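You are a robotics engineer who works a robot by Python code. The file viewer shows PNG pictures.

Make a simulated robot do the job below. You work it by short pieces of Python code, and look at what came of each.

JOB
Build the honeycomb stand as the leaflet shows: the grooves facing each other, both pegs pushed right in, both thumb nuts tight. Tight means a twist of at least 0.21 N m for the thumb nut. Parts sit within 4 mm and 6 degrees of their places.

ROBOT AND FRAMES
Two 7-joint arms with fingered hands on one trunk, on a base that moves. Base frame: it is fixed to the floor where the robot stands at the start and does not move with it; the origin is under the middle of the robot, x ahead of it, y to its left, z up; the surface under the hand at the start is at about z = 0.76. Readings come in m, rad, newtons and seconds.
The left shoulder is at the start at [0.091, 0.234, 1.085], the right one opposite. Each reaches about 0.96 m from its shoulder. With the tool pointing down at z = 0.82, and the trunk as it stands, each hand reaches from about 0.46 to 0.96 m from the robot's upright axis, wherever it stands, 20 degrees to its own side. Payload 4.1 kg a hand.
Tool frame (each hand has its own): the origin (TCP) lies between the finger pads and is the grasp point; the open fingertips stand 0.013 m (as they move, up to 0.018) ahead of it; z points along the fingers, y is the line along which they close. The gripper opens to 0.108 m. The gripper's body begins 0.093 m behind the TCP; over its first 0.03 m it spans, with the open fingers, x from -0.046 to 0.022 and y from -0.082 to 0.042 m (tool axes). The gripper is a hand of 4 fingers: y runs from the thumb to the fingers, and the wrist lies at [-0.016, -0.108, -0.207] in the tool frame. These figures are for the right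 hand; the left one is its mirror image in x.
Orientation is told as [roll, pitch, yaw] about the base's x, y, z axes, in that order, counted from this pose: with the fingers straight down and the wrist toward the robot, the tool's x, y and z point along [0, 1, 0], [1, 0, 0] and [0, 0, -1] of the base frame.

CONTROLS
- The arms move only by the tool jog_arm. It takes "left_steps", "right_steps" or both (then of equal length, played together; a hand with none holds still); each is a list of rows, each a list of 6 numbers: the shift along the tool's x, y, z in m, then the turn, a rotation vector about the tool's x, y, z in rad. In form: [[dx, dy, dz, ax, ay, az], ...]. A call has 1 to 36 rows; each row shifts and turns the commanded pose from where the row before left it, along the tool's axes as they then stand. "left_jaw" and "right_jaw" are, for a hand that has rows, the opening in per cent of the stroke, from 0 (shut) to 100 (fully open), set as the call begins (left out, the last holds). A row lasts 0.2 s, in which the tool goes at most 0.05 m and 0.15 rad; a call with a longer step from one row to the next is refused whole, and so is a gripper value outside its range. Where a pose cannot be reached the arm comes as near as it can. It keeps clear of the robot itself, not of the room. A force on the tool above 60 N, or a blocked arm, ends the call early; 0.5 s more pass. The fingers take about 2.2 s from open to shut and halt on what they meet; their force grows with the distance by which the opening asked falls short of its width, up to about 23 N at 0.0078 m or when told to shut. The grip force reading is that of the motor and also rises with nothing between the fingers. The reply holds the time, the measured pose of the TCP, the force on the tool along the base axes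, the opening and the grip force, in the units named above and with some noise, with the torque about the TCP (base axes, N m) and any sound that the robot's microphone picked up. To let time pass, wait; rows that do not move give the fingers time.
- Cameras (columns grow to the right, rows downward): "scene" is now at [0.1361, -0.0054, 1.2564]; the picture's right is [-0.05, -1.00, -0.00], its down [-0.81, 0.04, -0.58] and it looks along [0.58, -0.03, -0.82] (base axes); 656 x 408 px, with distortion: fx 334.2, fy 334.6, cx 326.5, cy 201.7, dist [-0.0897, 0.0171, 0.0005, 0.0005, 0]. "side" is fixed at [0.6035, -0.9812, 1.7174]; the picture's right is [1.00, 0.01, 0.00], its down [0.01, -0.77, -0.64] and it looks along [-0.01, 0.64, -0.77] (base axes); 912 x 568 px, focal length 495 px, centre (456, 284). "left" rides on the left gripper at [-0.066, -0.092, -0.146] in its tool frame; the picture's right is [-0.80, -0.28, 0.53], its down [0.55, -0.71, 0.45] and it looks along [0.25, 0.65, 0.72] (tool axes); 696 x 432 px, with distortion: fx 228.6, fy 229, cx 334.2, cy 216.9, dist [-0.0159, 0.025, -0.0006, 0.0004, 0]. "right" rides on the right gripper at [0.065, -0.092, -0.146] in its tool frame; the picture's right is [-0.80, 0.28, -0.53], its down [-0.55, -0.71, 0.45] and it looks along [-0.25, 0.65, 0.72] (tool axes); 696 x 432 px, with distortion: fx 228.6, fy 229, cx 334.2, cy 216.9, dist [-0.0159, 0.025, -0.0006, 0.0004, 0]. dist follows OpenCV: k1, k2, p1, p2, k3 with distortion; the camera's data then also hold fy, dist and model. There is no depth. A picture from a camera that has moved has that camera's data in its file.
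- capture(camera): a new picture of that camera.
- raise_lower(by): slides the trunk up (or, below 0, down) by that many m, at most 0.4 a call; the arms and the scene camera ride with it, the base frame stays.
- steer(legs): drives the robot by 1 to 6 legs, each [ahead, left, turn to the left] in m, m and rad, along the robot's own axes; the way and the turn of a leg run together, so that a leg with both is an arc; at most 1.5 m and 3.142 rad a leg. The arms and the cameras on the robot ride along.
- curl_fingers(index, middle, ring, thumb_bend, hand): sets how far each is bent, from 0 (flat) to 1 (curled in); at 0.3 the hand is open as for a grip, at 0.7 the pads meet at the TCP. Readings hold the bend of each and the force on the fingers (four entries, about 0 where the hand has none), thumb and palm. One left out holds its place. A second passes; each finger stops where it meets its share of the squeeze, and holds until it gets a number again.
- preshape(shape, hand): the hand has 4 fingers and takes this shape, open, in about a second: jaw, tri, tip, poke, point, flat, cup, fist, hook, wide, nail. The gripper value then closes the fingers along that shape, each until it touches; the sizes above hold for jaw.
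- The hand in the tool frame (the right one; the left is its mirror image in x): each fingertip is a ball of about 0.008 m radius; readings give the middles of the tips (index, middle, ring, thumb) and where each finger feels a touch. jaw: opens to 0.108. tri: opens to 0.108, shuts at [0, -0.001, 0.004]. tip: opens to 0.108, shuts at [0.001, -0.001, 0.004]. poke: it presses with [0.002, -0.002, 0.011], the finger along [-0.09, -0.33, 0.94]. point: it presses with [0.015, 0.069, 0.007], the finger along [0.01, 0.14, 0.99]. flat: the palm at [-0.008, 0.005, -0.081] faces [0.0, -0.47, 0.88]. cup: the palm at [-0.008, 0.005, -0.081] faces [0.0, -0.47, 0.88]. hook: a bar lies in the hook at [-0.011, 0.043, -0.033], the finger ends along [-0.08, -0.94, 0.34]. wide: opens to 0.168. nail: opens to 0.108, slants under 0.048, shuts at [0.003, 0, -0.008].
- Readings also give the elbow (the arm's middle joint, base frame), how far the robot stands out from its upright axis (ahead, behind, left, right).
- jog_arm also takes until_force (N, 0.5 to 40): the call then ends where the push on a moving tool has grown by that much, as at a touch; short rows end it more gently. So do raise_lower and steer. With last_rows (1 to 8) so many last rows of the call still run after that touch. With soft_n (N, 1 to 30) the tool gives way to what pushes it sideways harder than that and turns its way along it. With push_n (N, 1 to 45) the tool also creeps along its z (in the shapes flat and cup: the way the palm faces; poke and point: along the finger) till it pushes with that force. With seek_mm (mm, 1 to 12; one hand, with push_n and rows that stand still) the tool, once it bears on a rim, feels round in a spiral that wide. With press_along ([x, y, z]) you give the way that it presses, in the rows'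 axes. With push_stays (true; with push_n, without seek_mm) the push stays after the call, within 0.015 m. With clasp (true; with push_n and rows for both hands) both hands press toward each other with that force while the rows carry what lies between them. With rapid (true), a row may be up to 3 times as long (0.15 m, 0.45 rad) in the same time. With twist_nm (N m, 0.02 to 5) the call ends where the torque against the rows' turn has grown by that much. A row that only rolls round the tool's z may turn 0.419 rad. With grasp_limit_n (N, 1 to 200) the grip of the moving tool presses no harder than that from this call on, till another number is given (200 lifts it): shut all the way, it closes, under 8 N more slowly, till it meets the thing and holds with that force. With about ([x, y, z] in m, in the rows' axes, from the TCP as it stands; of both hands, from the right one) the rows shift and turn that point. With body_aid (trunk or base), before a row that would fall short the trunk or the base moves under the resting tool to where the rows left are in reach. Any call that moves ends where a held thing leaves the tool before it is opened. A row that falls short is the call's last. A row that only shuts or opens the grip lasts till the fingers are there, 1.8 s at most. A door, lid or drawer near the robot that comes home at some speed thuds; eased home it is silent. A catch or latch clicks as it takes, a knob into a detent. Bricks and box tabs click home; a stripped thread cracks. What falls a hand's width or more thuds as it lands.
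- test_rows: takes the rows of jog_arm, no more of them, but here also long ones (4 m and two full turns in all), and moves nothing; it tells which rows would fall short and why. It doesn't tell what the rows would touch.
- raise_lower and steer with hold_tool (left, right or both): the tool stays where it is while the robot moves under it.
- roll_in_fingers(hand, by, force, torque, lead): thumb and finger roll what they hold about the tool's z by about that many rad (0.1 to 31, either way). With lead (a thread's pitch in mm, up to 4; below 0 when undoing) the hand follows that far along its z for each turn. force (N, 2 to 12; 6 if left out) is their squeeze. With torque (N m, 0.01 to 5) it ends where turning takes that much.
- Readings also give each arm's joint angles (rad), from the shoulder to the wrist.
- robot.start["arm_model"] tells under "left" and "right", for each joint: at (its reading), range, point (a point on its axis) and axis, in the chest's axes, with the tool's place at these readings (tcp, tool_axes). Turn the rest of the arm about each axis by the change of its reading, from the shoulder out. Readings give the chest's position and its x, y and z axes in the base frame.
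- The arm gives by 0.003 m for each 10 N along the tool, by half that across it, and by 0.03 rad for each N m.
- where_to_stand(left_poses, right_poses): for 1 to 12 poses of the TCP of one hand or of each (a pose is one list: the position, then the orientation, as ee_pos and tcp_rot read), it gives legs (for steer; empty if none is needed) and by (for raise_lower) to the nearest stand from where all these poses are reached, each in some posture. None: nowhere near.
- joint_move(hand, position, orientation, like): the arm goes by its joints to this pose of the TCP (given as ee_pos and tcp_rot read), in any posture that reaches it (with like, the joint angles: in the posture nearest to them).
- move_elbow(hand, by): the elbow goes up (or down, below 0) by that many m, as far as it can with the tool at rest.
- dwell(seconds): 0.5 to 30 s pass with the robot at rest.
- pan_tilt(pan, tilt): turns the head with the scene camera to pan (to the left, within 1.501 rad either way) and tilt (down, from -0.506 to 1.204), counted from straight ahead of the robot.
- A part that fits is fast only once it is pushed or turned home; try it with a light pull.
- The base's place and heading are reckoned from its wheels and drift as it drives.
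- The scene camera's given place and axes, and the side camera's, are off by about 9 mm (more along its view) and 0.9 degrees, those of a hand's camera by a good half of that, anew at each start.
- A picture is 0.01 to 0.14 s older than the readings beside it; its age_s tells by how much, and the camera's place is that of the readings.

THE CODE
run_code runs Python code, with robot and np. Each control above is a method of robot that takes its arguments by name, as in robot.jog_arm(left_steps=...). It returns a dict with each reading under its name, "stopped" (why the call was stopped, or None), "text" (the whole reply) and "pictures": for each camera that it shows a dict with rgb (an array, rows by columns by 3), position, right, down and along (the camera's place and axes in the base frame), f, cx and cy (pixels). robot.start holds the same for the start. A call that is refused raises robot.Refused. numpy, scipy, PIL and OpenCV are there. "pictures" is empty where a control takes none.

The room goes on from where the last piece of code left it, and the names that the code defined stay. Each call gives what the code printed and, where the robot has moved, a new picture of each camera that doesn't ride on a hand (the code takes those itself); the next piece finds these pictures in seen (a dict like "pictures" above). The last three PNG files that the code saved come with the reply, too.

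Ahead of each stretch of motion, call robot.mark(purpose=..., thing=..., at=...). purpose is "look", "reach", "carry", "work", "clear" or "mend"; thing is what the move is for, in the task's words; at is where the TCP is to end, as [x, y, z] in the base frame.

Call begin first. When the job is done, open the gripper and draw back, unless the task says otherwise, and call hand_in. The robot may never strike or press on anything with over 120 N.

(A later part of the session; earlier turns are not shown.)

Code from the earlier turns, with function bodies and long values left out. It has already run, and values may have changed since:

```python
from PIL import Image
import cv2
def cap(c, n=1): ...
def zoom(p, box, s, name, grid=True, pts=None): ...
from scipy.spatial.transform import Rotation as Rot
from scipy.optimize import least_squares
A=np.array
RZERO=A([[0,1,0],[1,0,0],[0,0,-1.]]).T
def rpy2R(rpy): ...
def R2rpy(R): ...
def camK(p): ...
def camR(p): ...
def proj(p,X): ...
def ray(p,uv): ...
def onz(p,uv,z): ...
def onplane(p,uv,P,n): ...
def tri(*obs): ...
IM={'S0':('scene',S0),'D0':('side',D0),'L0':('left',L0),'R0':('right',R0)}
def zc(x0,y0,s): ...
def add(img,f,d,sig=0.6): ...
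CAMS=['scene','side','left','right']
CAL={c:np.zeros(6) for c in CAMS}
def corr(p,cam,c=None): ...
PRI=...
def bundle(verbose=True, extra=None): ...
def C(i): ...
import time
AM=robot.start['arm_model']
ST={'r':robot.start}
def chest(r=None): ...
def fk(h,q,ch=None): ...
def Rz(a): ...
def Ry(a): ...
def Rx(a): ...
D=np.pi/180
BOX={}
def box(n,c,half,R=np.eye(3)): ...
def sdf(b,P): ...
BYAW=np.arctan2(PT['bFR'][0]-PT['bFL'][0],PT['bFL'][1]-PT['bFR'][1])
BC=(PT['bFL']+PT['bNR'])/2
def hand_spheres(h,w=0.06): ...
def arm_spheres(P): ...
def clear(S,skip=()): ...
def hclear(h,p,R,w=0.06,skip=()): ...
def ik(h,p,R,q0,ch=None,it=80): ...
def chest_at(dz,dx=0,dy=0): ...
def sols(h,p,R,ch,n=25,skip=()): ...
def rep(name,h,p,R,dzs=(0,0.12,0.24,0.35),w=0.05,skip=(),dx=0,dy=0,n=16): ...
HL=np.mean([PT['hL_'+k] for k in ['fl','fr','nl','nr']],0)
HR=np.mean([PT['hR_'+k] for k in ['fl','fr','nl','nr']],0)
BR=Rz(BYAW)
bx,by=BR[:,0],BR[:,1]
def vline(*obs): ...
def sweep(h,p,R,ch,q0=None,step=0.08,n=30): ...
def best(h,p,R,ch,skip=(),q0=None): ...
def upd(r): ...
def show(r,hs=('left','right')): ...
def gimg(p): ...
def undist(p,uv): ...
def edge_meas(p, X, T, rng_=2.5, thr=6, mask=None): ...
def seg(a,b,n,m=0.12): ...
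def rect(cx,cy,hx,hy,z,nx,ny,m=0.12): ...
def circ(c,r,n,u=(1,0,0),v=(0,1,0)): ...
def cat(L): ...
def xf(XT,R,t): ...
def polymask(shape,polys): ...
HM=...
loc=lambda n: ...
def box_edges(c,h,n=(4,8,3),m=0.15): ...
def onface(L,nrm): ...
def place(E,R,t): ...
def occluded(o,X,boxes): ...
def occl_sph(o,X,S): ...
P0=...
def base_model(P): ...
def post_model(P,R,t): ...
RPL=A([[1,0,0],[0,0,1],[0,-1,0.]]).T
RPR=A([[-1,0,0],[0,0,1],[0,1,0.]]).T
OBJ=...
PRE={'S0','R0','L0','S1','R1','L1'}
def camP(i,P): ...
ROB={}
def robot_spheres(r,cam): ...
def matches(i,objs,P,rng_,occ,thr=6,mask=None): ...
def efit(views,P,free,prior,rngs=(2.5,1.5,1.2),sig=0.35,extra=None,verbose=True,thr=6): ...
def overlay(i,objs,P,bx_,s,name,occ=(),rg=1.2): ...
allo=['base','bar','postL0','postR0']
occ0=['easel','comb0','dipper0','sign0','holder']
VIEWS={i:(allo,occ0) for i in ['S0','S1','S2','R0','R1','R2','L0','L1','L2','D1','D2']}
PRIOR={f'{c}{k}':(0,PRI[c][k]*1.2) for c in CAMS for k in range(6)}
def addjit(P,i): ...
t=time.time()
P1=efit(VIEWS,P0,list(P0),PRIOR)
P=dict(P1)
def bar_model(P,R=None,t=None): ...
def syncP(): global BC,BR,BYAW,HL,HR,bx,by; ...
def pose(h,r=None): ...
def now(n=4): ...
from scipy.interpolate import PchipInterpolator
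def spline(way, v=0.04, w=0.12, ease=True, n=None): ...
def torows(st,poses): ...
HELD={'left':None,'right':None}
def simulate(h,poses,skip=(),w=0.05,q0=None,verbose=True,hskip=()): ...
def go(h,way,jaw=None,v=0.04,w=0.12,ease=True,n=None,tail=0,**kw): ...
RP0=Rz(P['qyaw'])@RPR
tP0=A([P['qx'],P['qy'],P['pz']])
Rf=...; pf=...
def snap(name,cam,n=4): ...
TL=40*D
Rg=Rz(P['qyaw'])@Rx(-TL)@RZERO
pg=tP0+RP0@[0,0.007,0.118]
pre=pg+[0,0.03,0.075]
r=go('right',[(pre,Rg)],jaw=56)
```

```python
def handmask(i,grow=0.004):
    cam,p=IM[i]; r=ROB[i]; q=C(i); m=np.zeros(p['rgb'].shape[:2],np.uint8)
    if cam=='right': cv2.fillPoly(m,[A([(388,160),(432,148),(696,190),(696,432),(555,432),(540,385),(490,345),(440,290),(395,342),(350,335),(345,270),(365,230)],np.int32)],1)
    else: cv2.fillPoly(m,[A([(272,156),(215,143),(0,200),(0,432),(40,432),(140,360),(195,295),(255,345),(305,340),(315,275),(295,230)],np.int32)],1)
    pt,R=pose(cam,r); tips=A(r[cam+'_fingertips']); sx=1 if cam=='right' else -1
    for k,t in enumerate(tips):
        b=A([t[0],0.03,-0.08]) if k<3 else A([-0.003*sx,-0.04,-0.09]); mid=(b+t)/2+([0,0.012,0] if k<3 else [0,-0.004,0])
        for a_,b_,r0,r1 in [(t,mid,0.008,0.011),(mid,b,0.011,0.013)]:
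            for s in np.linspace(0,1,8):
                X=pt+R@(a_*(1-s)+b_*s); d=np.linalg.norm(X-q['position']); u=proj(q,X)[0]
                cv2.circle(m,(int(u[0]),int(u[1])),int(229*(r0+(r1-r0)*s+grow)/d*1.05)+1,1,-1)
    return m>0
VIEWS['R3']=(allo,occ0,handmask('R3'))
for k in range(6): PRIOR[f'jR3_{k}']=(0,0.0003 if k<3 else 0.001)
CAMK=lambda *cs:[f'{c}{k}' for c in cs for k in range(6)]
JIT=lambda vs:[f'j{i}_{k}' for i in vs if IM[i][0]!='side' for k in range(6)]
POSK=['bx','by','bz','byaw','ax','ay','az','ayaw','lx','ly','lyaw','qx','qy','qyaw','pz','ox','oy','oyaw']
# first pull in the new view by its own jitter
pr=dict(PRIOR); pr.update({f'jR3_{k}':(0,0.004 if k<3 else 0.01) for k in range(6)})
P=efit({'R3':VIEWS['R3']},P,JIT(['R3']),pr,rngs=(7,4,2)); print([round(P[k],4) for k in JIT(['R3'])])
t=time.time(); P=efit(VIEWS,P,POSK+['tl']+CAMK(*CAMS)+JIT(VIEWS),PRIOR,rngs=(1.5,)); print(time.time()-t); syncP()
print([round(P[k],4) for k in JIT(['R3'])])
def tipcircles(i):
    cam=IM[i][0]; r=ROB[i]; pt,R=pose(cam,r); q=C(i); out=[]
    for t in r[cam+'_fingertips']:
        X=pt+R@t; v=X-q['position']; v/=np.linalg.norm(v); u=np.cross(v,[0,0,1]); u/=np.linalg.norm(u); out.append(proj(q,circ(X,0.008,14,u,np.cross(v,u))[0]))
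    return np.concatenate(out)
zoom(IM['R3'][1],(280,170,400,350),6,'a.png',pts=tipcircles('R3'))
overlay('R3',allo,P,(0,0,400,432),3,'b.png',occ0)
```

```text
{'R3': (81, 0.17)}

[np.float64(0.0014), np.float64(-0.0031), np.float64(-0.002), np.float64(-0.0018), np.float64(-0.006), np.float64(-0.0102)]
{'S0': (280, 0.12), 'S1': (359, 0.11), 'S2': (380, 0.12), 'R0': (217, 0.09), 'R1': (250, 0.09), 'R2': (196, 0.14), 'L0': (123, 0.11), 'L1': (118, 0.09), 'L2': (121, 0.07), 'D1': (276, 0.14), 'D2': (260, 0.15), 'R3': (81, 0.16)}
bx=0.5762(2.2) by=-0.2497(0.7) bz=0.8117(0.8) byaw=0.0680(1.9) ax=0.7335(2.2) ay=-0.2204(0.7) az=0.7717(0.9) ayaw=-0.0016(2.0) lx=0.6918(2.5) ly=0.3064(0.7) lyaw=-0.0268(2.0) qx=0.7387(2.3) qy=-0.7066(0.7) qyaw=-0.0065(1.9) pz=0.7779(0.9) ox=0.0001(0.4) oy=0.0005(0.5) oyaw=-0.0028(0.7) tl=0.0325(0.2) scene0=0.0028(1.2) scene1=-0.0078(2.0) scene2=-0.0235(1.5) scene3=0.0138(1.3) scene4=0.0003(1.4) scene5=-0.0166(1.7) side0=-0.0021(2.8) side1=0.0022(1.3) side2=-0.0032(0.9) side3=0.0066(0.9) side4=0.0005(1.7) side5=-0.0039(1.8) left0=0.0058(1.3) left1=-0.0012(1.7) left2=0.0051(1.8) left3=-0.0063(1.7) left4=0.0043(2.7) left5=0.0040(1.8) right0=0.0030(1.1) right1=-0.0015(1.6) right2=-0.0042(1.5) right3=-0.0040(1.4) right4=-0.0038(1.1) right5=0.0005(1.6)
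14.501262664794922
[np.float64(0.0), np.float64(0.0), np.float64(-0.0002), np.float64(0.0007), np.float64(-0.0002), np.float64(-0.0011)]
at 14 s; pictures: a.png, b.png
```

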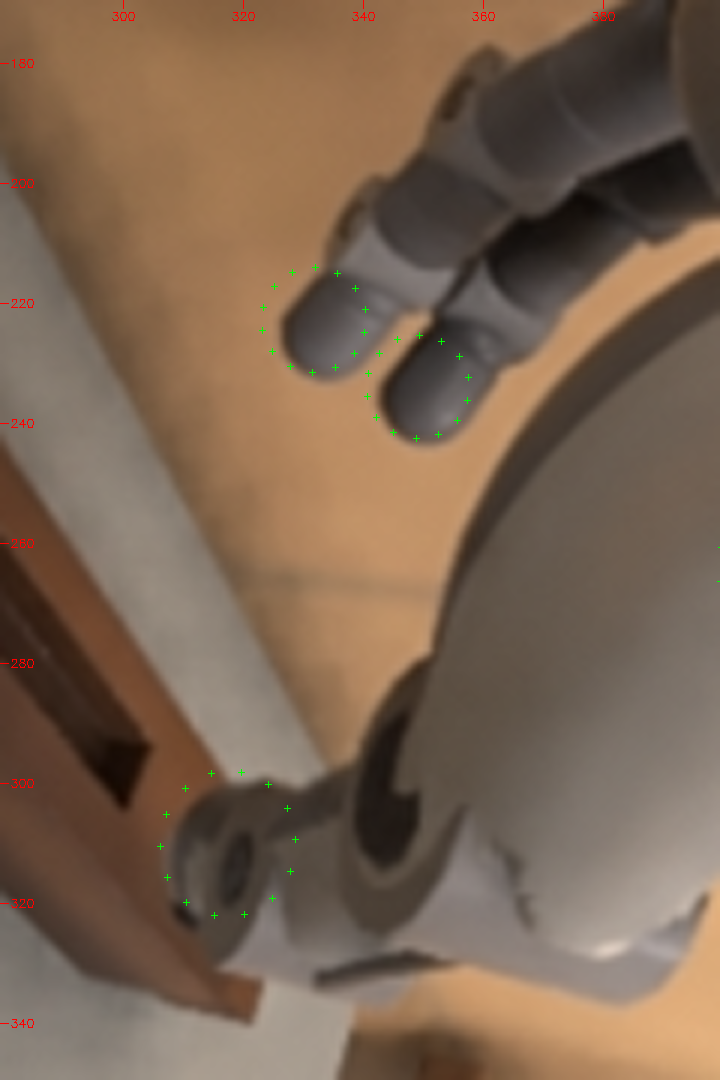

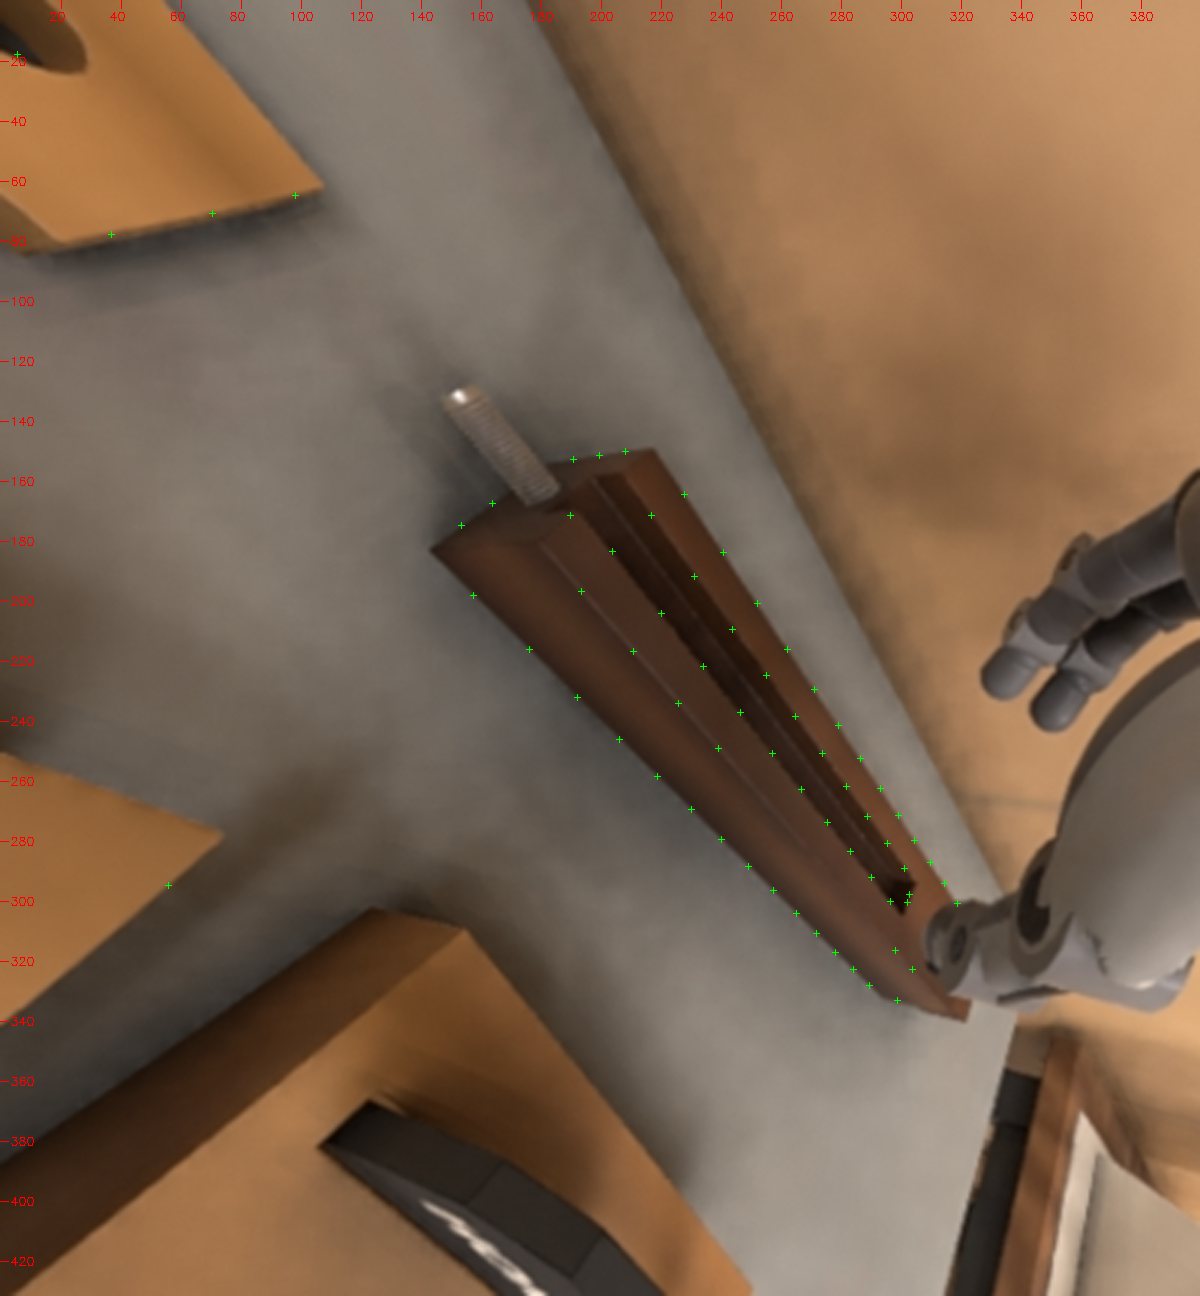

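```python
TZ=0.760
box('table',[0.52,-0.23,TZ-0.02],[0.33,0.66,0.02]); box('base',BC-[0,0,0.025],[0.07,0.21,0.025],BR)
RP0=Rz(P['qyaw'])@RPR; tP0=A([P['qx'],P['qy'],P['pz']])
Rg=Rz(P['qyaw'])@Rx(-TL)@RZERO; pg=tP0+RP0@[0,0.004,0.118]; print(pg)
simulate('right',spline([pose('right'),(pg+[0,0.005,0.035],Rg),(pg,Rg)]),w=0.06,hskip=('postR0',))
r=go('right',[(pg+[0,0.005,0.035],Rg),(pg,Rg)],v=0.025)
snap('R4','right')
r=upd(robot.jog_arm(right_steps=[[0]*6],right_jaw=0)); print(r['text'])
snap('R5','right'); snap('D5','side'); Image.fromarray(IM['R5'][1]['rgb']).save('a.png')
```

```text
[ 0.7395 -0.5886  0.7819]
right rows 5 arm (0.066, 'sign0', 4) hand (0.005, 'table', 4) held (9,) bad [] marg 0.63 q [ 0.61  0.74 -1.24  1.35 -0.02 -1.21  1.03] elb [ 0.377 -0.642  1.087]
  go right 6 rows; stopped None err [-0.8 -1.3  1.3] [-0.1  0.2 -0.4] F [-0.6, -0.2, -0.4] w 0.06 q [0.609, 0.74, -1.232, 1.365, -0.028, -1.23, 1.026] elb [0.3742, -0.6467, 1.0861] 
time: 17.1
left_ee_pos: [0.6729, 0.1419, 1.1129]
left_tcp_rot: [0.001, 0.001, 0.001]
left_force: [1.4, -0.5, -0.7]
left_mean force: [0.0, -0.02, 0.12]
left_ft_torque: [0.01, -0.01, 0.0]
left_gripper_width: 0.1075
left_grasp_force: 0.0
left_shape: jaw
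left_bend: [0.3, 0.3, 0.3, 0.3]
left_finger forces: [0.0, 0.0, 0.1, 0.1, 0.1, 0.1]
left_fingertips: [[-0.0096, 0.0606, 0.0036], [0.0103, 0.0627, 0.0038], [0.0278, 0.0618, -0.0006], [0.0067, -0.0608, 0.0018]]
left_joint angles: [0.532, 1.1, -0.398, 2.251, 0.829, -1.536, 0.922]
left_elbow: [0.3268, 0.3646, 1.1893]
right_ee_pos: [0.7386, -0.5904, 0.7835]
right_tcp_rot: [-0.7, 0.003, -0.01]
right_force: [0.3, 0.5, 0.9]
right_mean force: [0.32, -0.07, 0.27]
right_ft_torque: [0.04, -0.01, 0.04]
right_gripper_width: 0.0289
right_grasp_force: 22.8
right_shape: tri
right_bend: [0.6, 0.6, 0.98, 0.57]
right_finger forces: [10.5, 10.0, 0.1, 0.0, 20.0, 0.1]
right_fingertips: [[0.0089, 0.0217, 0.0037], [-0.01, 0.0216, 0.0039], [-0.0275, -0.008, -0.0654], [-0.0018, -0.0256, 0.003]]
right_touch: [[0.0092, 0.0171, 0.0035], [-0.0099, 0.0168, 0.0038], -, [-0.002, -0.0192, 0.0019]]
right_joint angles: [0.607, 0.744, -1.232, 1.367, -0.03, -1.229, 1.026]
right_elbow: [0.3741, -0.646, 1.0867]
right joints allow a turn about the tool's z of: [1.396, -2.094]
trunk travel left (down, up): [-0.824, 0.116]
robot x, y, heading: [0.0773, -0.1915, 0.003]
stands out: [0.723, 0.289, 0.641, 0.529]
chest position: [0.0835, -0.191, 1.3179]
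chest axes: [[1.0, -0.0015, -0.0037], [0.0015, 1.0, -0.0004], [0.0037, 0.0004, 1.0]]
head pan, tilt: [-0.051, 0.949]
at 17 s; pictures: scene, side, a.png
```

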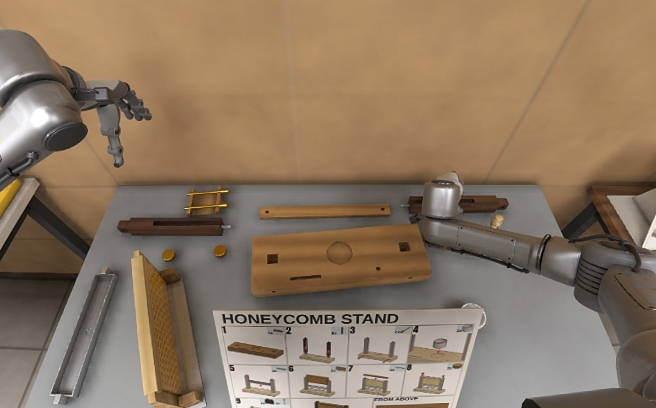

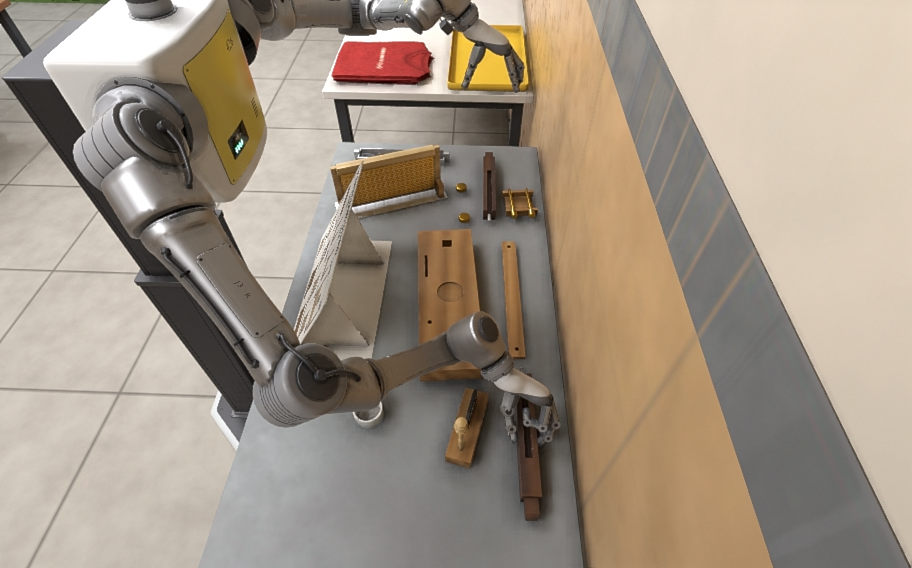

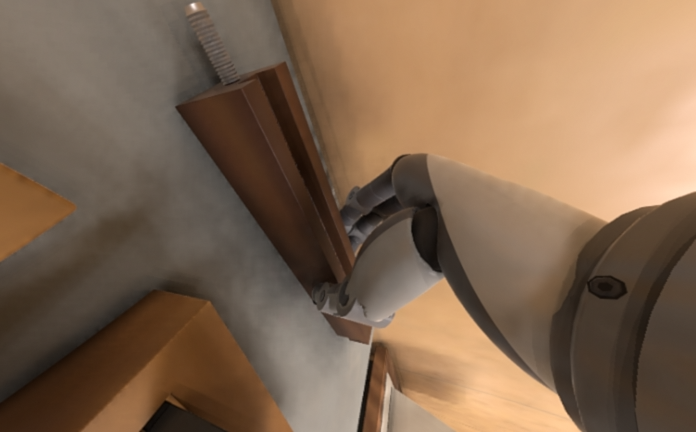

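```python
def inhand(h,Rw,tw_,r=None):
    p,R=pose(h,r); return R.T@Rw, R.T@(tw_-p)
Rh,th=inhand('right',RP0,tP0); print(Rh,th)
def post_spheres(Rh,th):
    S=[np.r_[th+Rh@[0,0,z],0.024] for z in np.linspace(0.015,0.235,10)]+[np.r_[th+Rh@[0,0,-0.02],0.014],np.r_[th+Rh@[0,0,0.27],0.005]]
    return A(S)
HELD['right']=post_spheres(Rh,th)
RPOST_L=BR@A([[-1,0,0],[0,-1,0],[0,0,1.]]).T   # groove to -y
RPOST_R=BR.copy()
def tool_for(Rw,tw_,Rh,th):
    R=Rw@Rh.T; return tw_-R@th,R
robot.mark(purpose='carry',thing='right post',at=list(tool_for(RPOST_L,HL,Rh,th)[0]))
p,R=pose('right')
r=go('right',[(p+[-0.01,0.0,0.09],R)],v=0.03,tail=2); print(r['right_mean force'],r['right_ft_torque'],r['right_touch'])
snap('R6','right'); Image.fromarray(IM['R6'][1]['rgb']).save('a.png')
def jsim(h,q1,skip=(),w=0.04,q0=None,n=20):
    q0=A(ST['r'][h+'_joint angles']) if q0 is None else q0; wa=wh=wo=(9,); tr=[]
    for k,s in enumerate(np.linspace(0,1,n)):
        p,R,Pj,_=fk(h,q0*(1-s)+A(q1)*s); tr.append(p)
        wa=min(wa,clear(arm_spheres(Pj),skip)+(k,)); wh=min(wh,hclear(h,p,R,w,skip)+(k,))
        if HELD[h] is not None:
            S=HELD[h].copy(); S[:,:3]=S[:,:3]@R.T+p; wo=min(wo,clear(S,skip)+(k,))
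    print('jsim arm',wa,'hand',wh,'held',wo); return A(tr)
BOX.pop('postR0',None)
pf,Rf=tool_for(RPOST_L,HL+[0,0,0.0325+0.03],Rh,th); print(pf,R2rpy(Rf)/D)
sw=sweep('right',pf,Rf,chest(),[0.93,0.65,-1.72,1.93,-0.36,-0.73,2.7])
for qq in sw[:9]:
    Pj=fk('right',qq)[2]; print(np.round(qq,2),np.round(Pj[3],2),clear(arm_spheres(Pj)),end=' '); tr=jsim('right',qq)
print(tr[::2])
```

```text
[[-0.0007 -0.6442  0.7648]
 [-1.     -0.003  -0.0035]
 [ 0.0045 -0.7648 -0.6442]] [-0.0853  0.0013  0.0791]
  go right 8 rows; stopped stopped in row 7 (right hand): the held thing left the tool; the commanded pose is now the measured one err [-0.1  0.9 -2.9] [-0.  -0.1  0.1] F [-0.4, 0.2, -0.2] w 0.0075 q [0.642, 0.881, -1.18, 1.662, 0.063, -1.403, 0.955] elb [0.3726, -0.6828, 1.1253] 
Traceback (most recent call last):
  File "code21", line 15, in <module>
    r=go('right',[(p+[-0.01,0.0,0.09],R)],v=0.03,tail=2); print(r['right_mean force'],r['right_ft_torque'],r['right_touch'])
                                                                ~^^^^^^^^^^^^^^^^^^^^
KeyError: 'right_mean force'
at 19 s; pictures: scene, side
```

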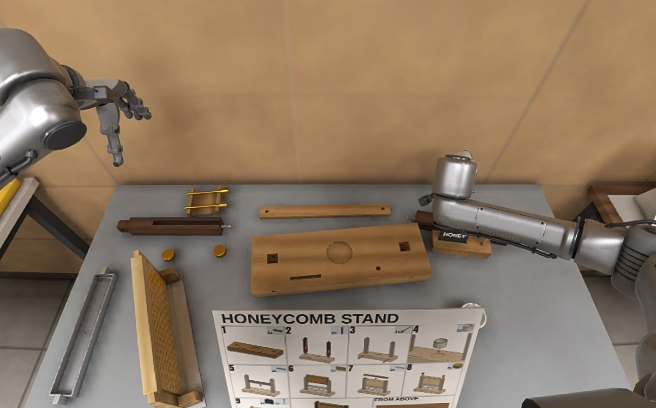

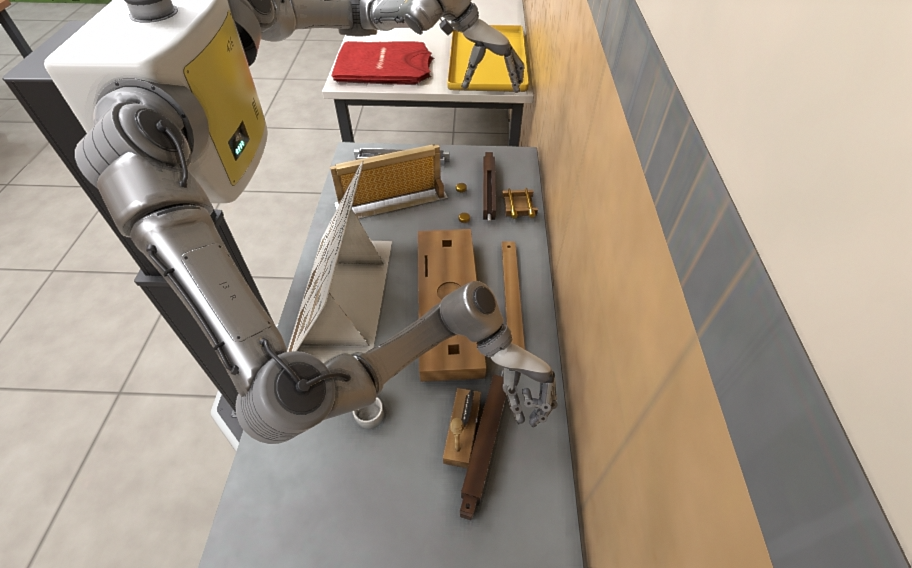

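```python
HELD['right']=None
print(ST['r']['text'])
snap('R6','right'); snap('D6','side'); snap('S6','scene')
Image.fromarray(IM['R6'][1]['rgb']).resize((1392,864),Image.BICUBIC).save('a.png')
zoom(IM['D6'][1],(420,340,580,530),6,'b.png')
zoom(IM['R5'][1],(160,0,460,360),3,'c.png')
```

```text
time: 19.0
left_ee_pos: [0.6732, 0.1417, 1.1129]
left_tcp_rot: [0.001, 0.003, 0.001]
left_force: [0.7, 0.5, 0.0]
left_ft_torque: [0.02, 0.0, 0.01]
left_gripper_width: 0.1075
left_grasp_force: 0.0
left_shape: jaw
left_bend: [0.3, 0.3, 0.3, 0.3]
left_finger forces: [0.1, 0.1, 0.1, 0.1, 0.1, 0.0]
left_fingertips: [[-0.0096, 0.0606, 0.0036], [0.0103, 0.0627, 0.0038], [0.0278, 0.0618, -0.0006], [0.0067, -0.0608, 0.0018]]
left_joint angles: [0.536, 1.1, -0.396, 2.251, 0.833, -1.539, 0.922]
left_elbow: [0.3284, 0.3649, 1.1861]
right_ee_pos: [0.7285, -0.5895, 0.8706]
right_tcp_rot: [-0.7, 0.001, -0.008]
right_force: [-0.4, 0.2, -0.2]
right_ft_torque: [0.01, -0.03, 0.0]
right_gripper_width: 0.0075
right_grasp_force: 0.1
right_shape: tri
right_bend: [0.66, 0.68, 0.95, 0.67]
right_finger forces: [0.0, 0.1, 0.0, 0.1, 0.0, 0.1]
right_fingertips: [[0.0094, 0.013, 0.0042], [-0.0089, 0.0097, 0.0041], [-0.027, -0.0069, -0.0602], [-0.0004, -0.0132, 0.003]]
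right_joint angles: [0.642, 0.881, -1.18, 1.662, 0.063, -1.403, 0.955]
right_elbow: [0.3726, -0.6828, 1.1253]
right joints allow a turn about the tool's z of: [2.269, -2.793]
trunk travel left (down, up): [-0.823, 0.117]
robot x, y, heading: [0.0773, -0.1915, 0.003]
stands out: [0.705, 0.289, 0.641, 0.568]
chest position: [0.0835, -0.1912, 1.3162]
chest axes: [[1.0, -0.0015, -0.0038], [0.0015, 1.0, -0.0002], [0.0038, 0.0002, 1.0]]
head pan, tilt: [-0.051, 0.949]
stopped in row 7 (right hand): the held thing left the tool; the commanded pose is now the measured one
at 19 s; pictures: a.png, b.png, c.png
```

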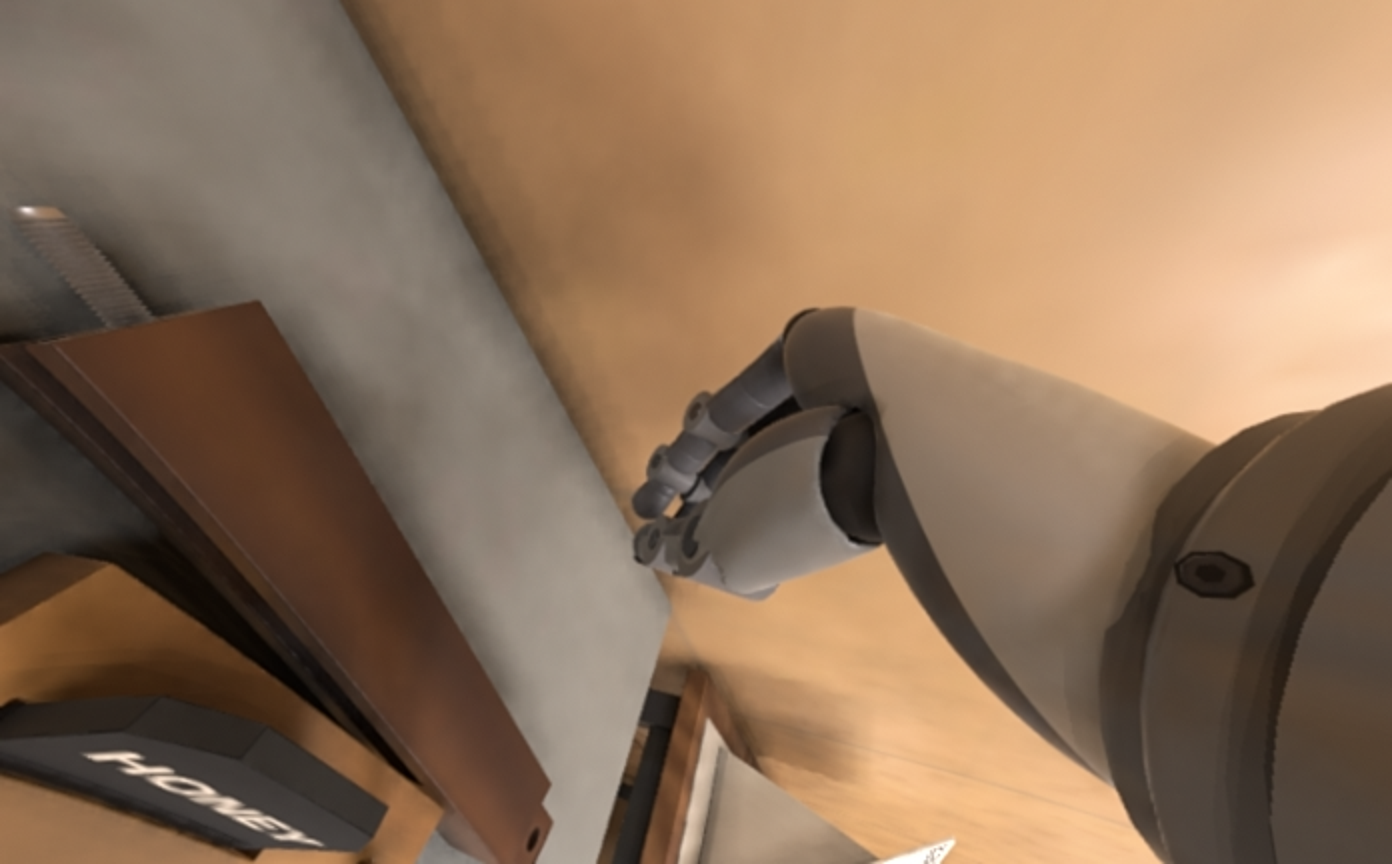

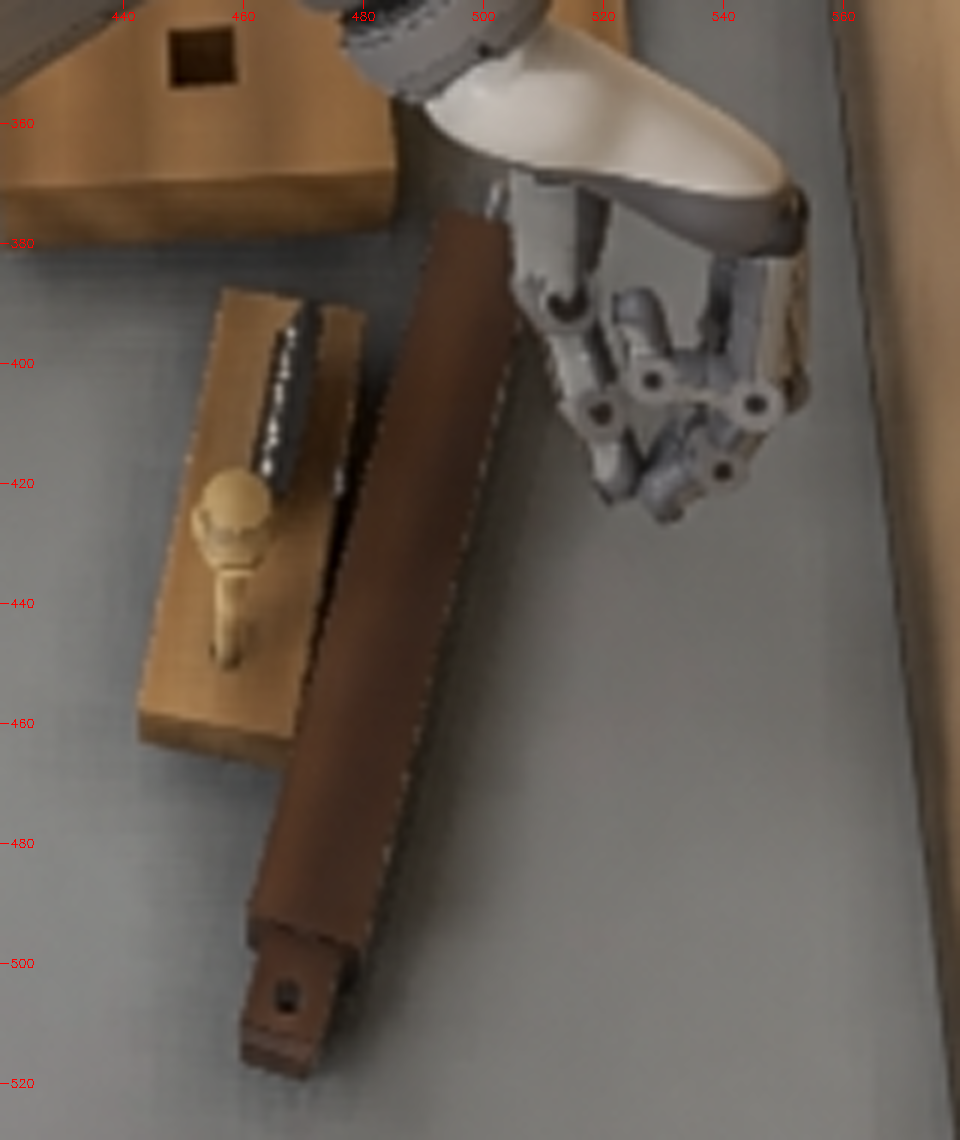

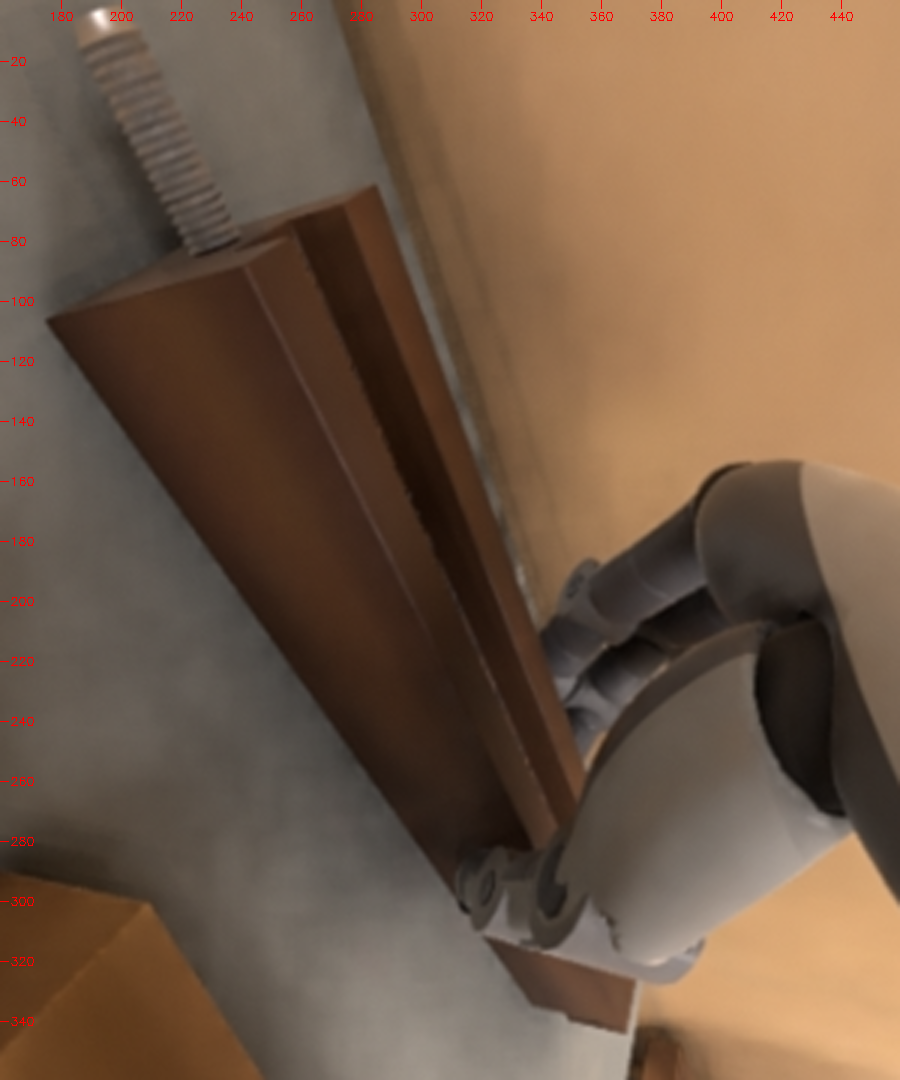

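```python
def pose6(P,n): return Rot.from_rotvec([P[n+'_a'],P[n+'_b'],P[n+'_c']]).as_matrix()@FREE0[n], A([P[n+'_x'],P[n+'_y'],P[n+'_z']])
FREE0={}
def newfree(n,R,t,model=post_model):
    FREE0[n]=R.copy(); P.update({n+'_a':0.,n+'_b':0.,n+'_c':0.,n+'_x':t[0],n+'_y':t[1],n+'_z':t[2]})
    OBJ[n]=lambda Q,n=n:model(Q,*pose6(Q,n))
    for k in 'abc': PRIOR[n+'_'+k]=(0,0.1)
    for k,v in zip('xyz',t): PRIOR[n+'_'+k]=(v,0.02)
    return [n+'_'+k for k in 'xyzabc']
for i in ['R4','R5']:
    ks=newfree('t'+i,RP0,tP0); P=efit({i:(['t'+i],[],handmask(i))},P,ks,PRIOR,rngs=(6,3,1.5))
    print(i,'rot deg',A([P[k] for k in ks[3:]])/D,'mid',pose6(P,'t'+i)[1]+pose6(P,'t'+i)[0]@[0,0,0.15]-(tP0+RP0@[0,0,0.15]))
d6=C('D6'); f=zc(420,340,6)
a=onz(d6,f(440,212),0.796); b=onz(d6,f(248,903),0.796); c=onz(d6,f(362,918),0.796); print(a,b,c)
yaw=np.arctan2(-(a-b)[0],(a-b)[1]); print(yaw/D)
Rn=Rz(yaw)@A([[0,0,-1],[-1,0,0],[0,1,0.]]).T; print(np.linalg.det(Rn))
ks=newfree('pr',Rn,b+Rz(yaw)@[0.018,0,-0.018])
P=efit({'D6':(['pr'],['holder']),'R6':(['pr'],['holder','sign0'],handmask('R6'))},P,ks,PRIOR,rngs=(8,4,2,1.5))
Rn,tn=pose6(P,'pr'); print(Rn,tn,tn+Rn@[0,0,0.25])
print('holder top corners',[onz(d6,f(*q),0.788) for q in [(223,288),(367,310),(293,737),(139,708)]])
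print('dipper',tri((d6,f(235,497)),(C('S6'),(497,219))), onz(d6,f(226,655),0.788))
overlay('D6',['pr'],P,(420,340,580,530),6,'a.png'); overlay('R6',['pr'],P,(0,80,340,432),3,'b.png')
```

```text
{'R4': (46, 0.11)}
tR4_x=0.7384(0.2) tR4_y=-0.7065(0.1) tR4_z=0.7789(0.3) tR4_a=-0.0031(1.6) tR4_b=0.0035(4.9) tR4_c=-0.0034(1.2)
R4 rot deg [-0.1763  0.2023 -0.1923] mid [0.0002 0.0001 0.0005]
{'R5': (47, 0.07)}
tR5_x=0.7354(0.2) tR5_y=-0.7059(0.1) tR5_z=0.7771(0.3) tR5_a=0.0005(1.3) tR5_b=0.0030(4.9) tR5_c=-0.0078(1.1)
R5 rot deg [ 0.027   0.1727 -0.4448] mid [-0.0021  0.0007 -0.0008]
[ 0.676  -0.4618  0.796 ] [ 0.6097 -0.6973  0.796 ] [ 0.6439 -0.7013  0.796 ]
-15.727079644628704
1.0000000000000002
{'D6': (51, 0.25), 'R6': (41, 0.14)}
pr_x=0.6260(0.1) pr_y=-0.7053(0.2) pr_z=0.7786(0.2) pr_a=-0.0022(2.0) pr_b=-0.0008(3.9) pr_c=0.0016(0.8)
[[ 0.0008 -0.963   0.2696]
 [-0.0022  0.2696  0.963 ]
 [-1.     -0.0013 -0.0019]] [ 0.626  -0.7053  0.7786] [ 0.6934 -0.4645  0.7781]
holder top corners [array([ 0.6001, -0.4882,  0.788 ]), array([ 0.65 , -0.496,  0.788]), array([ 0.6237, -0.6443,  0.788 ]), array([ 0.5751, -0.6357,  0.788 ])]
dipper (array([ 0.605 , -0.6147,  0.8992]), [array([ 0.3, -0.2]), array([0.2, 0.2])]) [ 0.6024 -0.6183  0.788 ]
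at 19 s; pictures: a.png, b.png
```

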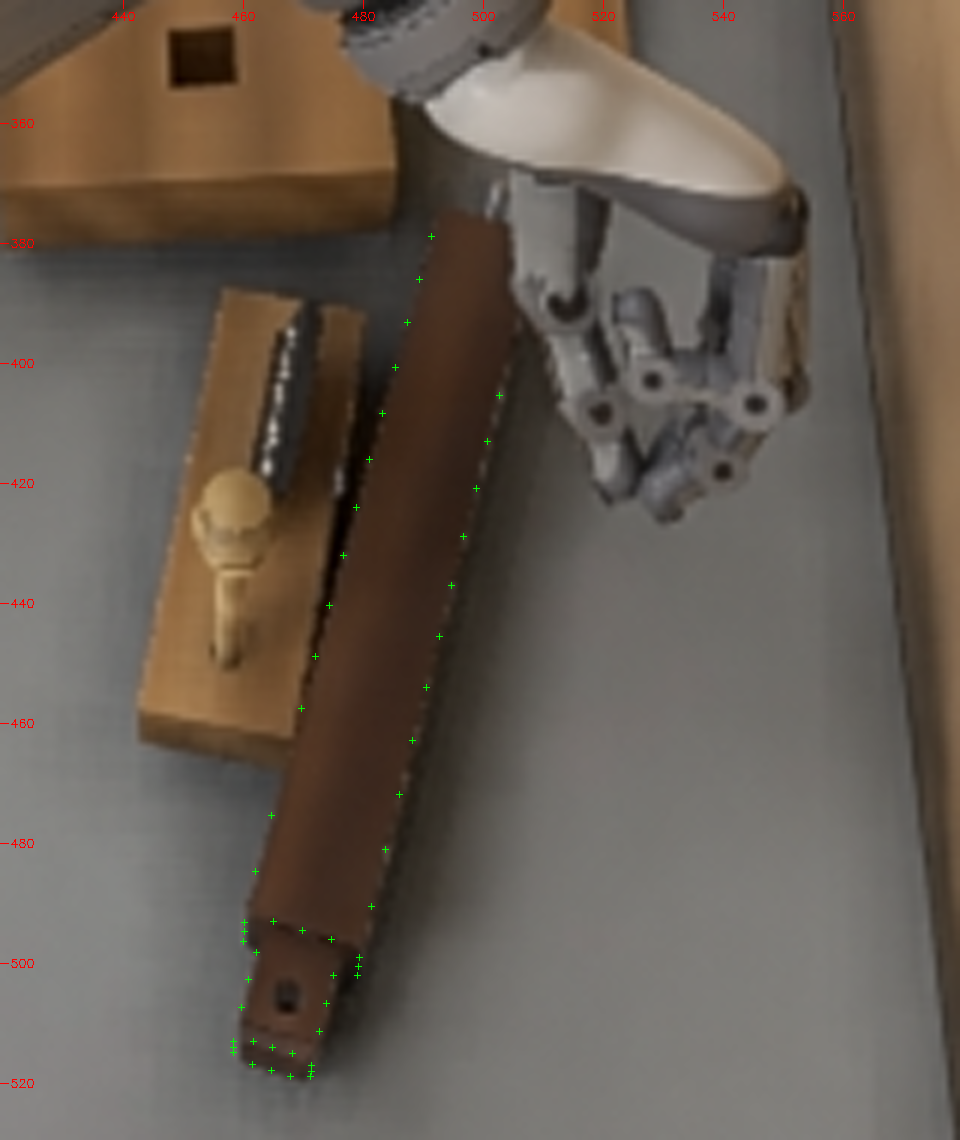

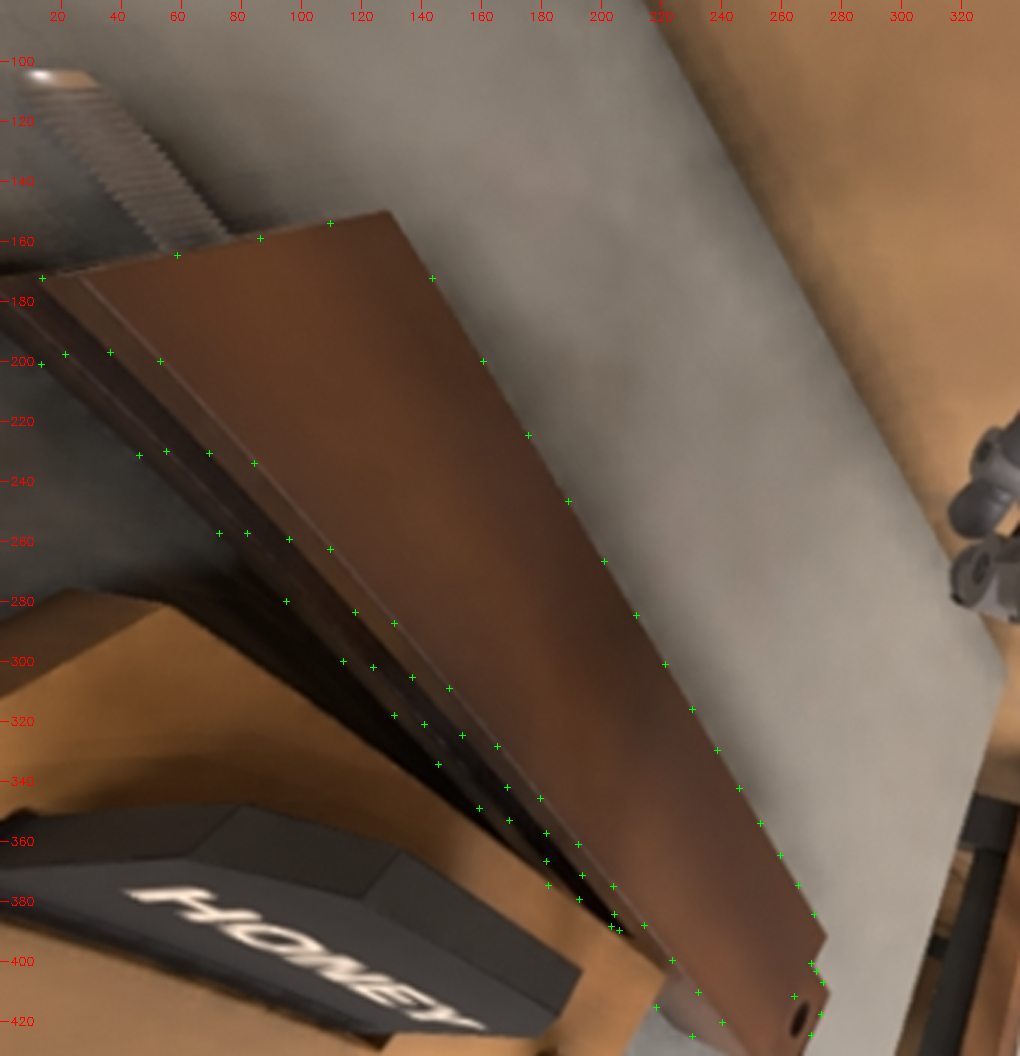

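```python
hy_=np.arctan2(-(0.65-0.6237),0.6443-0.496)
box('holder',[0.612,-0.566,0.774],[0.025,0.075,0.014],Rz(hy_)); box('sign0',[0.622,-0.535,0.81],[0.004,0.036,0.027],Rz(hy_)); box('dipper0',[0.604,-0.617,0.85],[0.013,0.013,0.062])
ax_=Rn[:,2]*[1,1,0]; ax_/=np.linalg.norm(ax_); u_=np.cross(ax_,[0,0,1]); print(ax_,u_)
piv=tn+ax_*0.118+u_*0.018; piv[2]=TZ
pyaw=np.arctan2(u_[1],u_[0]); Rp=Rz(pyaw)@Ry(15*D)@Rx(-10*D)@RZERO
def ball(th,a0=0.007,r=0.006):
    bu=-(a0+r*th); bz=0.036+r
    return piv+u_*(bu*np.cos(th)+bz*np.sin(th))+A([0,0,-bu*np.sin(th)+bz*np.cos(th)])
robot.mark(purpose='mend',thing='right post',at=list(ball(0)))
r=upd(robot.preshape(shape='poke',hand='right')); print(r['right_fingertips'],r['right_bend'])
tip=A(r['right_fingertips'][0]); 
p0=ball(0)-Rp@tip+[0,0,0.012]
simulate('right',spline([pose('right'),(p0+[0.01,0,0.025],Rp),(p0,Rp)]),w=0.02)
print([np.round(p0+Rp@t,3) for t in r['right_fingertips']]); print(hclear('right',ball(70*D)+u_*0.015-Rp@tip,Rp,0.02,('table',)))
```

```text
[ 0.2696  0.963  -0.    ] [ 0.963  -0.2696  0.    ]
[[0.0017, 0.0068, 0.0043], [-0.0104, -0.0041, -0.0494], [-0.0268, -0.0073, -0.0544], [0.0055, -0.0006, -0.0408]] [0.67, 0.92, 0.92, 1.0]
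right rows 9 arm (0.088, 'dipper0', 8) hand (0.019, 'dipper0', 8) held (9,) bad [] marg 0.62 q [ 0.49  0.96 -0.91  1.7   0.57 -1.25  1.06] elb [ 0.324 -0.714  1.123]
[array([ 0.668, -0.595,  0.814]), array([ 0.671, -0.598,  0.87 ]), array([ 0.666, -0.613,  0.878]), array([ 0.676, -0.585,  0.858])]
(-0.017, 'postR0')
at 21 s; pictures: scene, side
```

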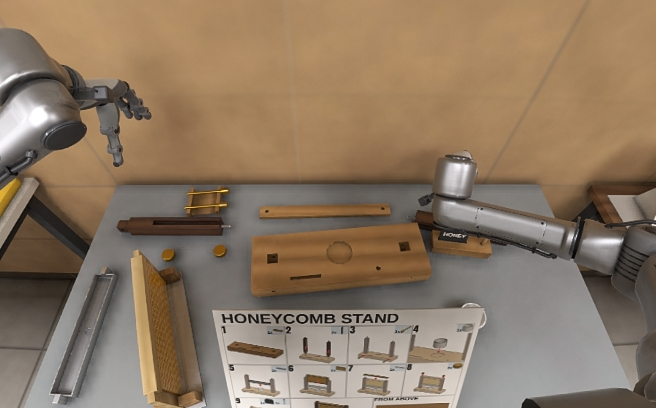

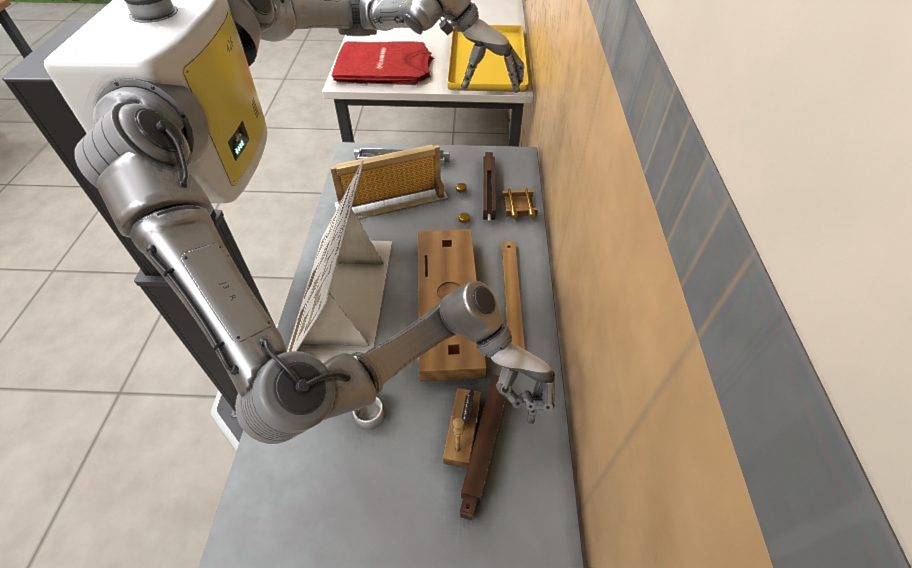

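```python
BOX.pop('postR0',None)
p0=ball(0,0.006)-Rp@tip+[0,0,0.012]
r=go('right',[(p0+[0.01,0,0.025],Rp),(p0,Rp)])
r=go('right',[(p0-[0,0,0.018],Rp)],v=0.002,ease=False,until_force=3)
print(r['right_fingertips'],r.get('right_touch'),r['right_finger forces'],r['right_force'])
p,R=pose('right')
if r.get('right_touch') is not None:
    tc=p+R@A(r['right_touch'][0]); print('touch u,z',(tc-piv)@u_,tc[2],'tip',(p+R@A(r['right_fingertips'][0])-piv)@u_,(p+R@A(r['right_fingertips'][0]))[2])
snap('R7','right'); snap('D7','side'); zoom(IM['D7'][1],(420,340,580,530),5,'b.png'); Image.fromarray(IM['R7'][1]['rgb']).save('a.png')
```

```text
go right 9 rows; stopped None err [ 0.4  0.1 -0.7] [-0.  -0.2 -0.2] F [-0.2, -0.2, 0.4] w 0.0 q [0.482, 0.962, -0.911, 1.71, 0.562, -1.255, 1.068] elb [0.322, -0.7159, 1.124] 
  go right 9 rows; stopped stopped in row 8 (right hand): the force on the tool changed by as much as was asked; the commanded pose now lies on the row's line, as far along as the tool got err [ 0.9 -2.1  6.8] [-0.1 -0.2 -0.2] F [-0.4, 0.7, 0.7] w 0.0 q [0.476, 0.944, -0.916, 1.682, 0.548, -1.236, 1.065] elb [0.3204, -0.711, 1.1169] 
[[0.0034, -0.0014, 0.0025], [-0.0096, -0.0043, -0.0516], [-0.0266, -0.0076, -0.0601], [0.0057, -0.0035, -0.044]] [[0.0066, 0.0029, 0.0127], None, None, None] [1.4, 0.0, 0.1, 0.0, 0.0, 0.1] [-0.4, 0.7, 0.7]
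touch u,z -0.010595980791987267 0.7949527477351123 tip -0.012052581518903467 0.8063016807456915
at 25 s; pictures: scene, side, b.png, a.png
```

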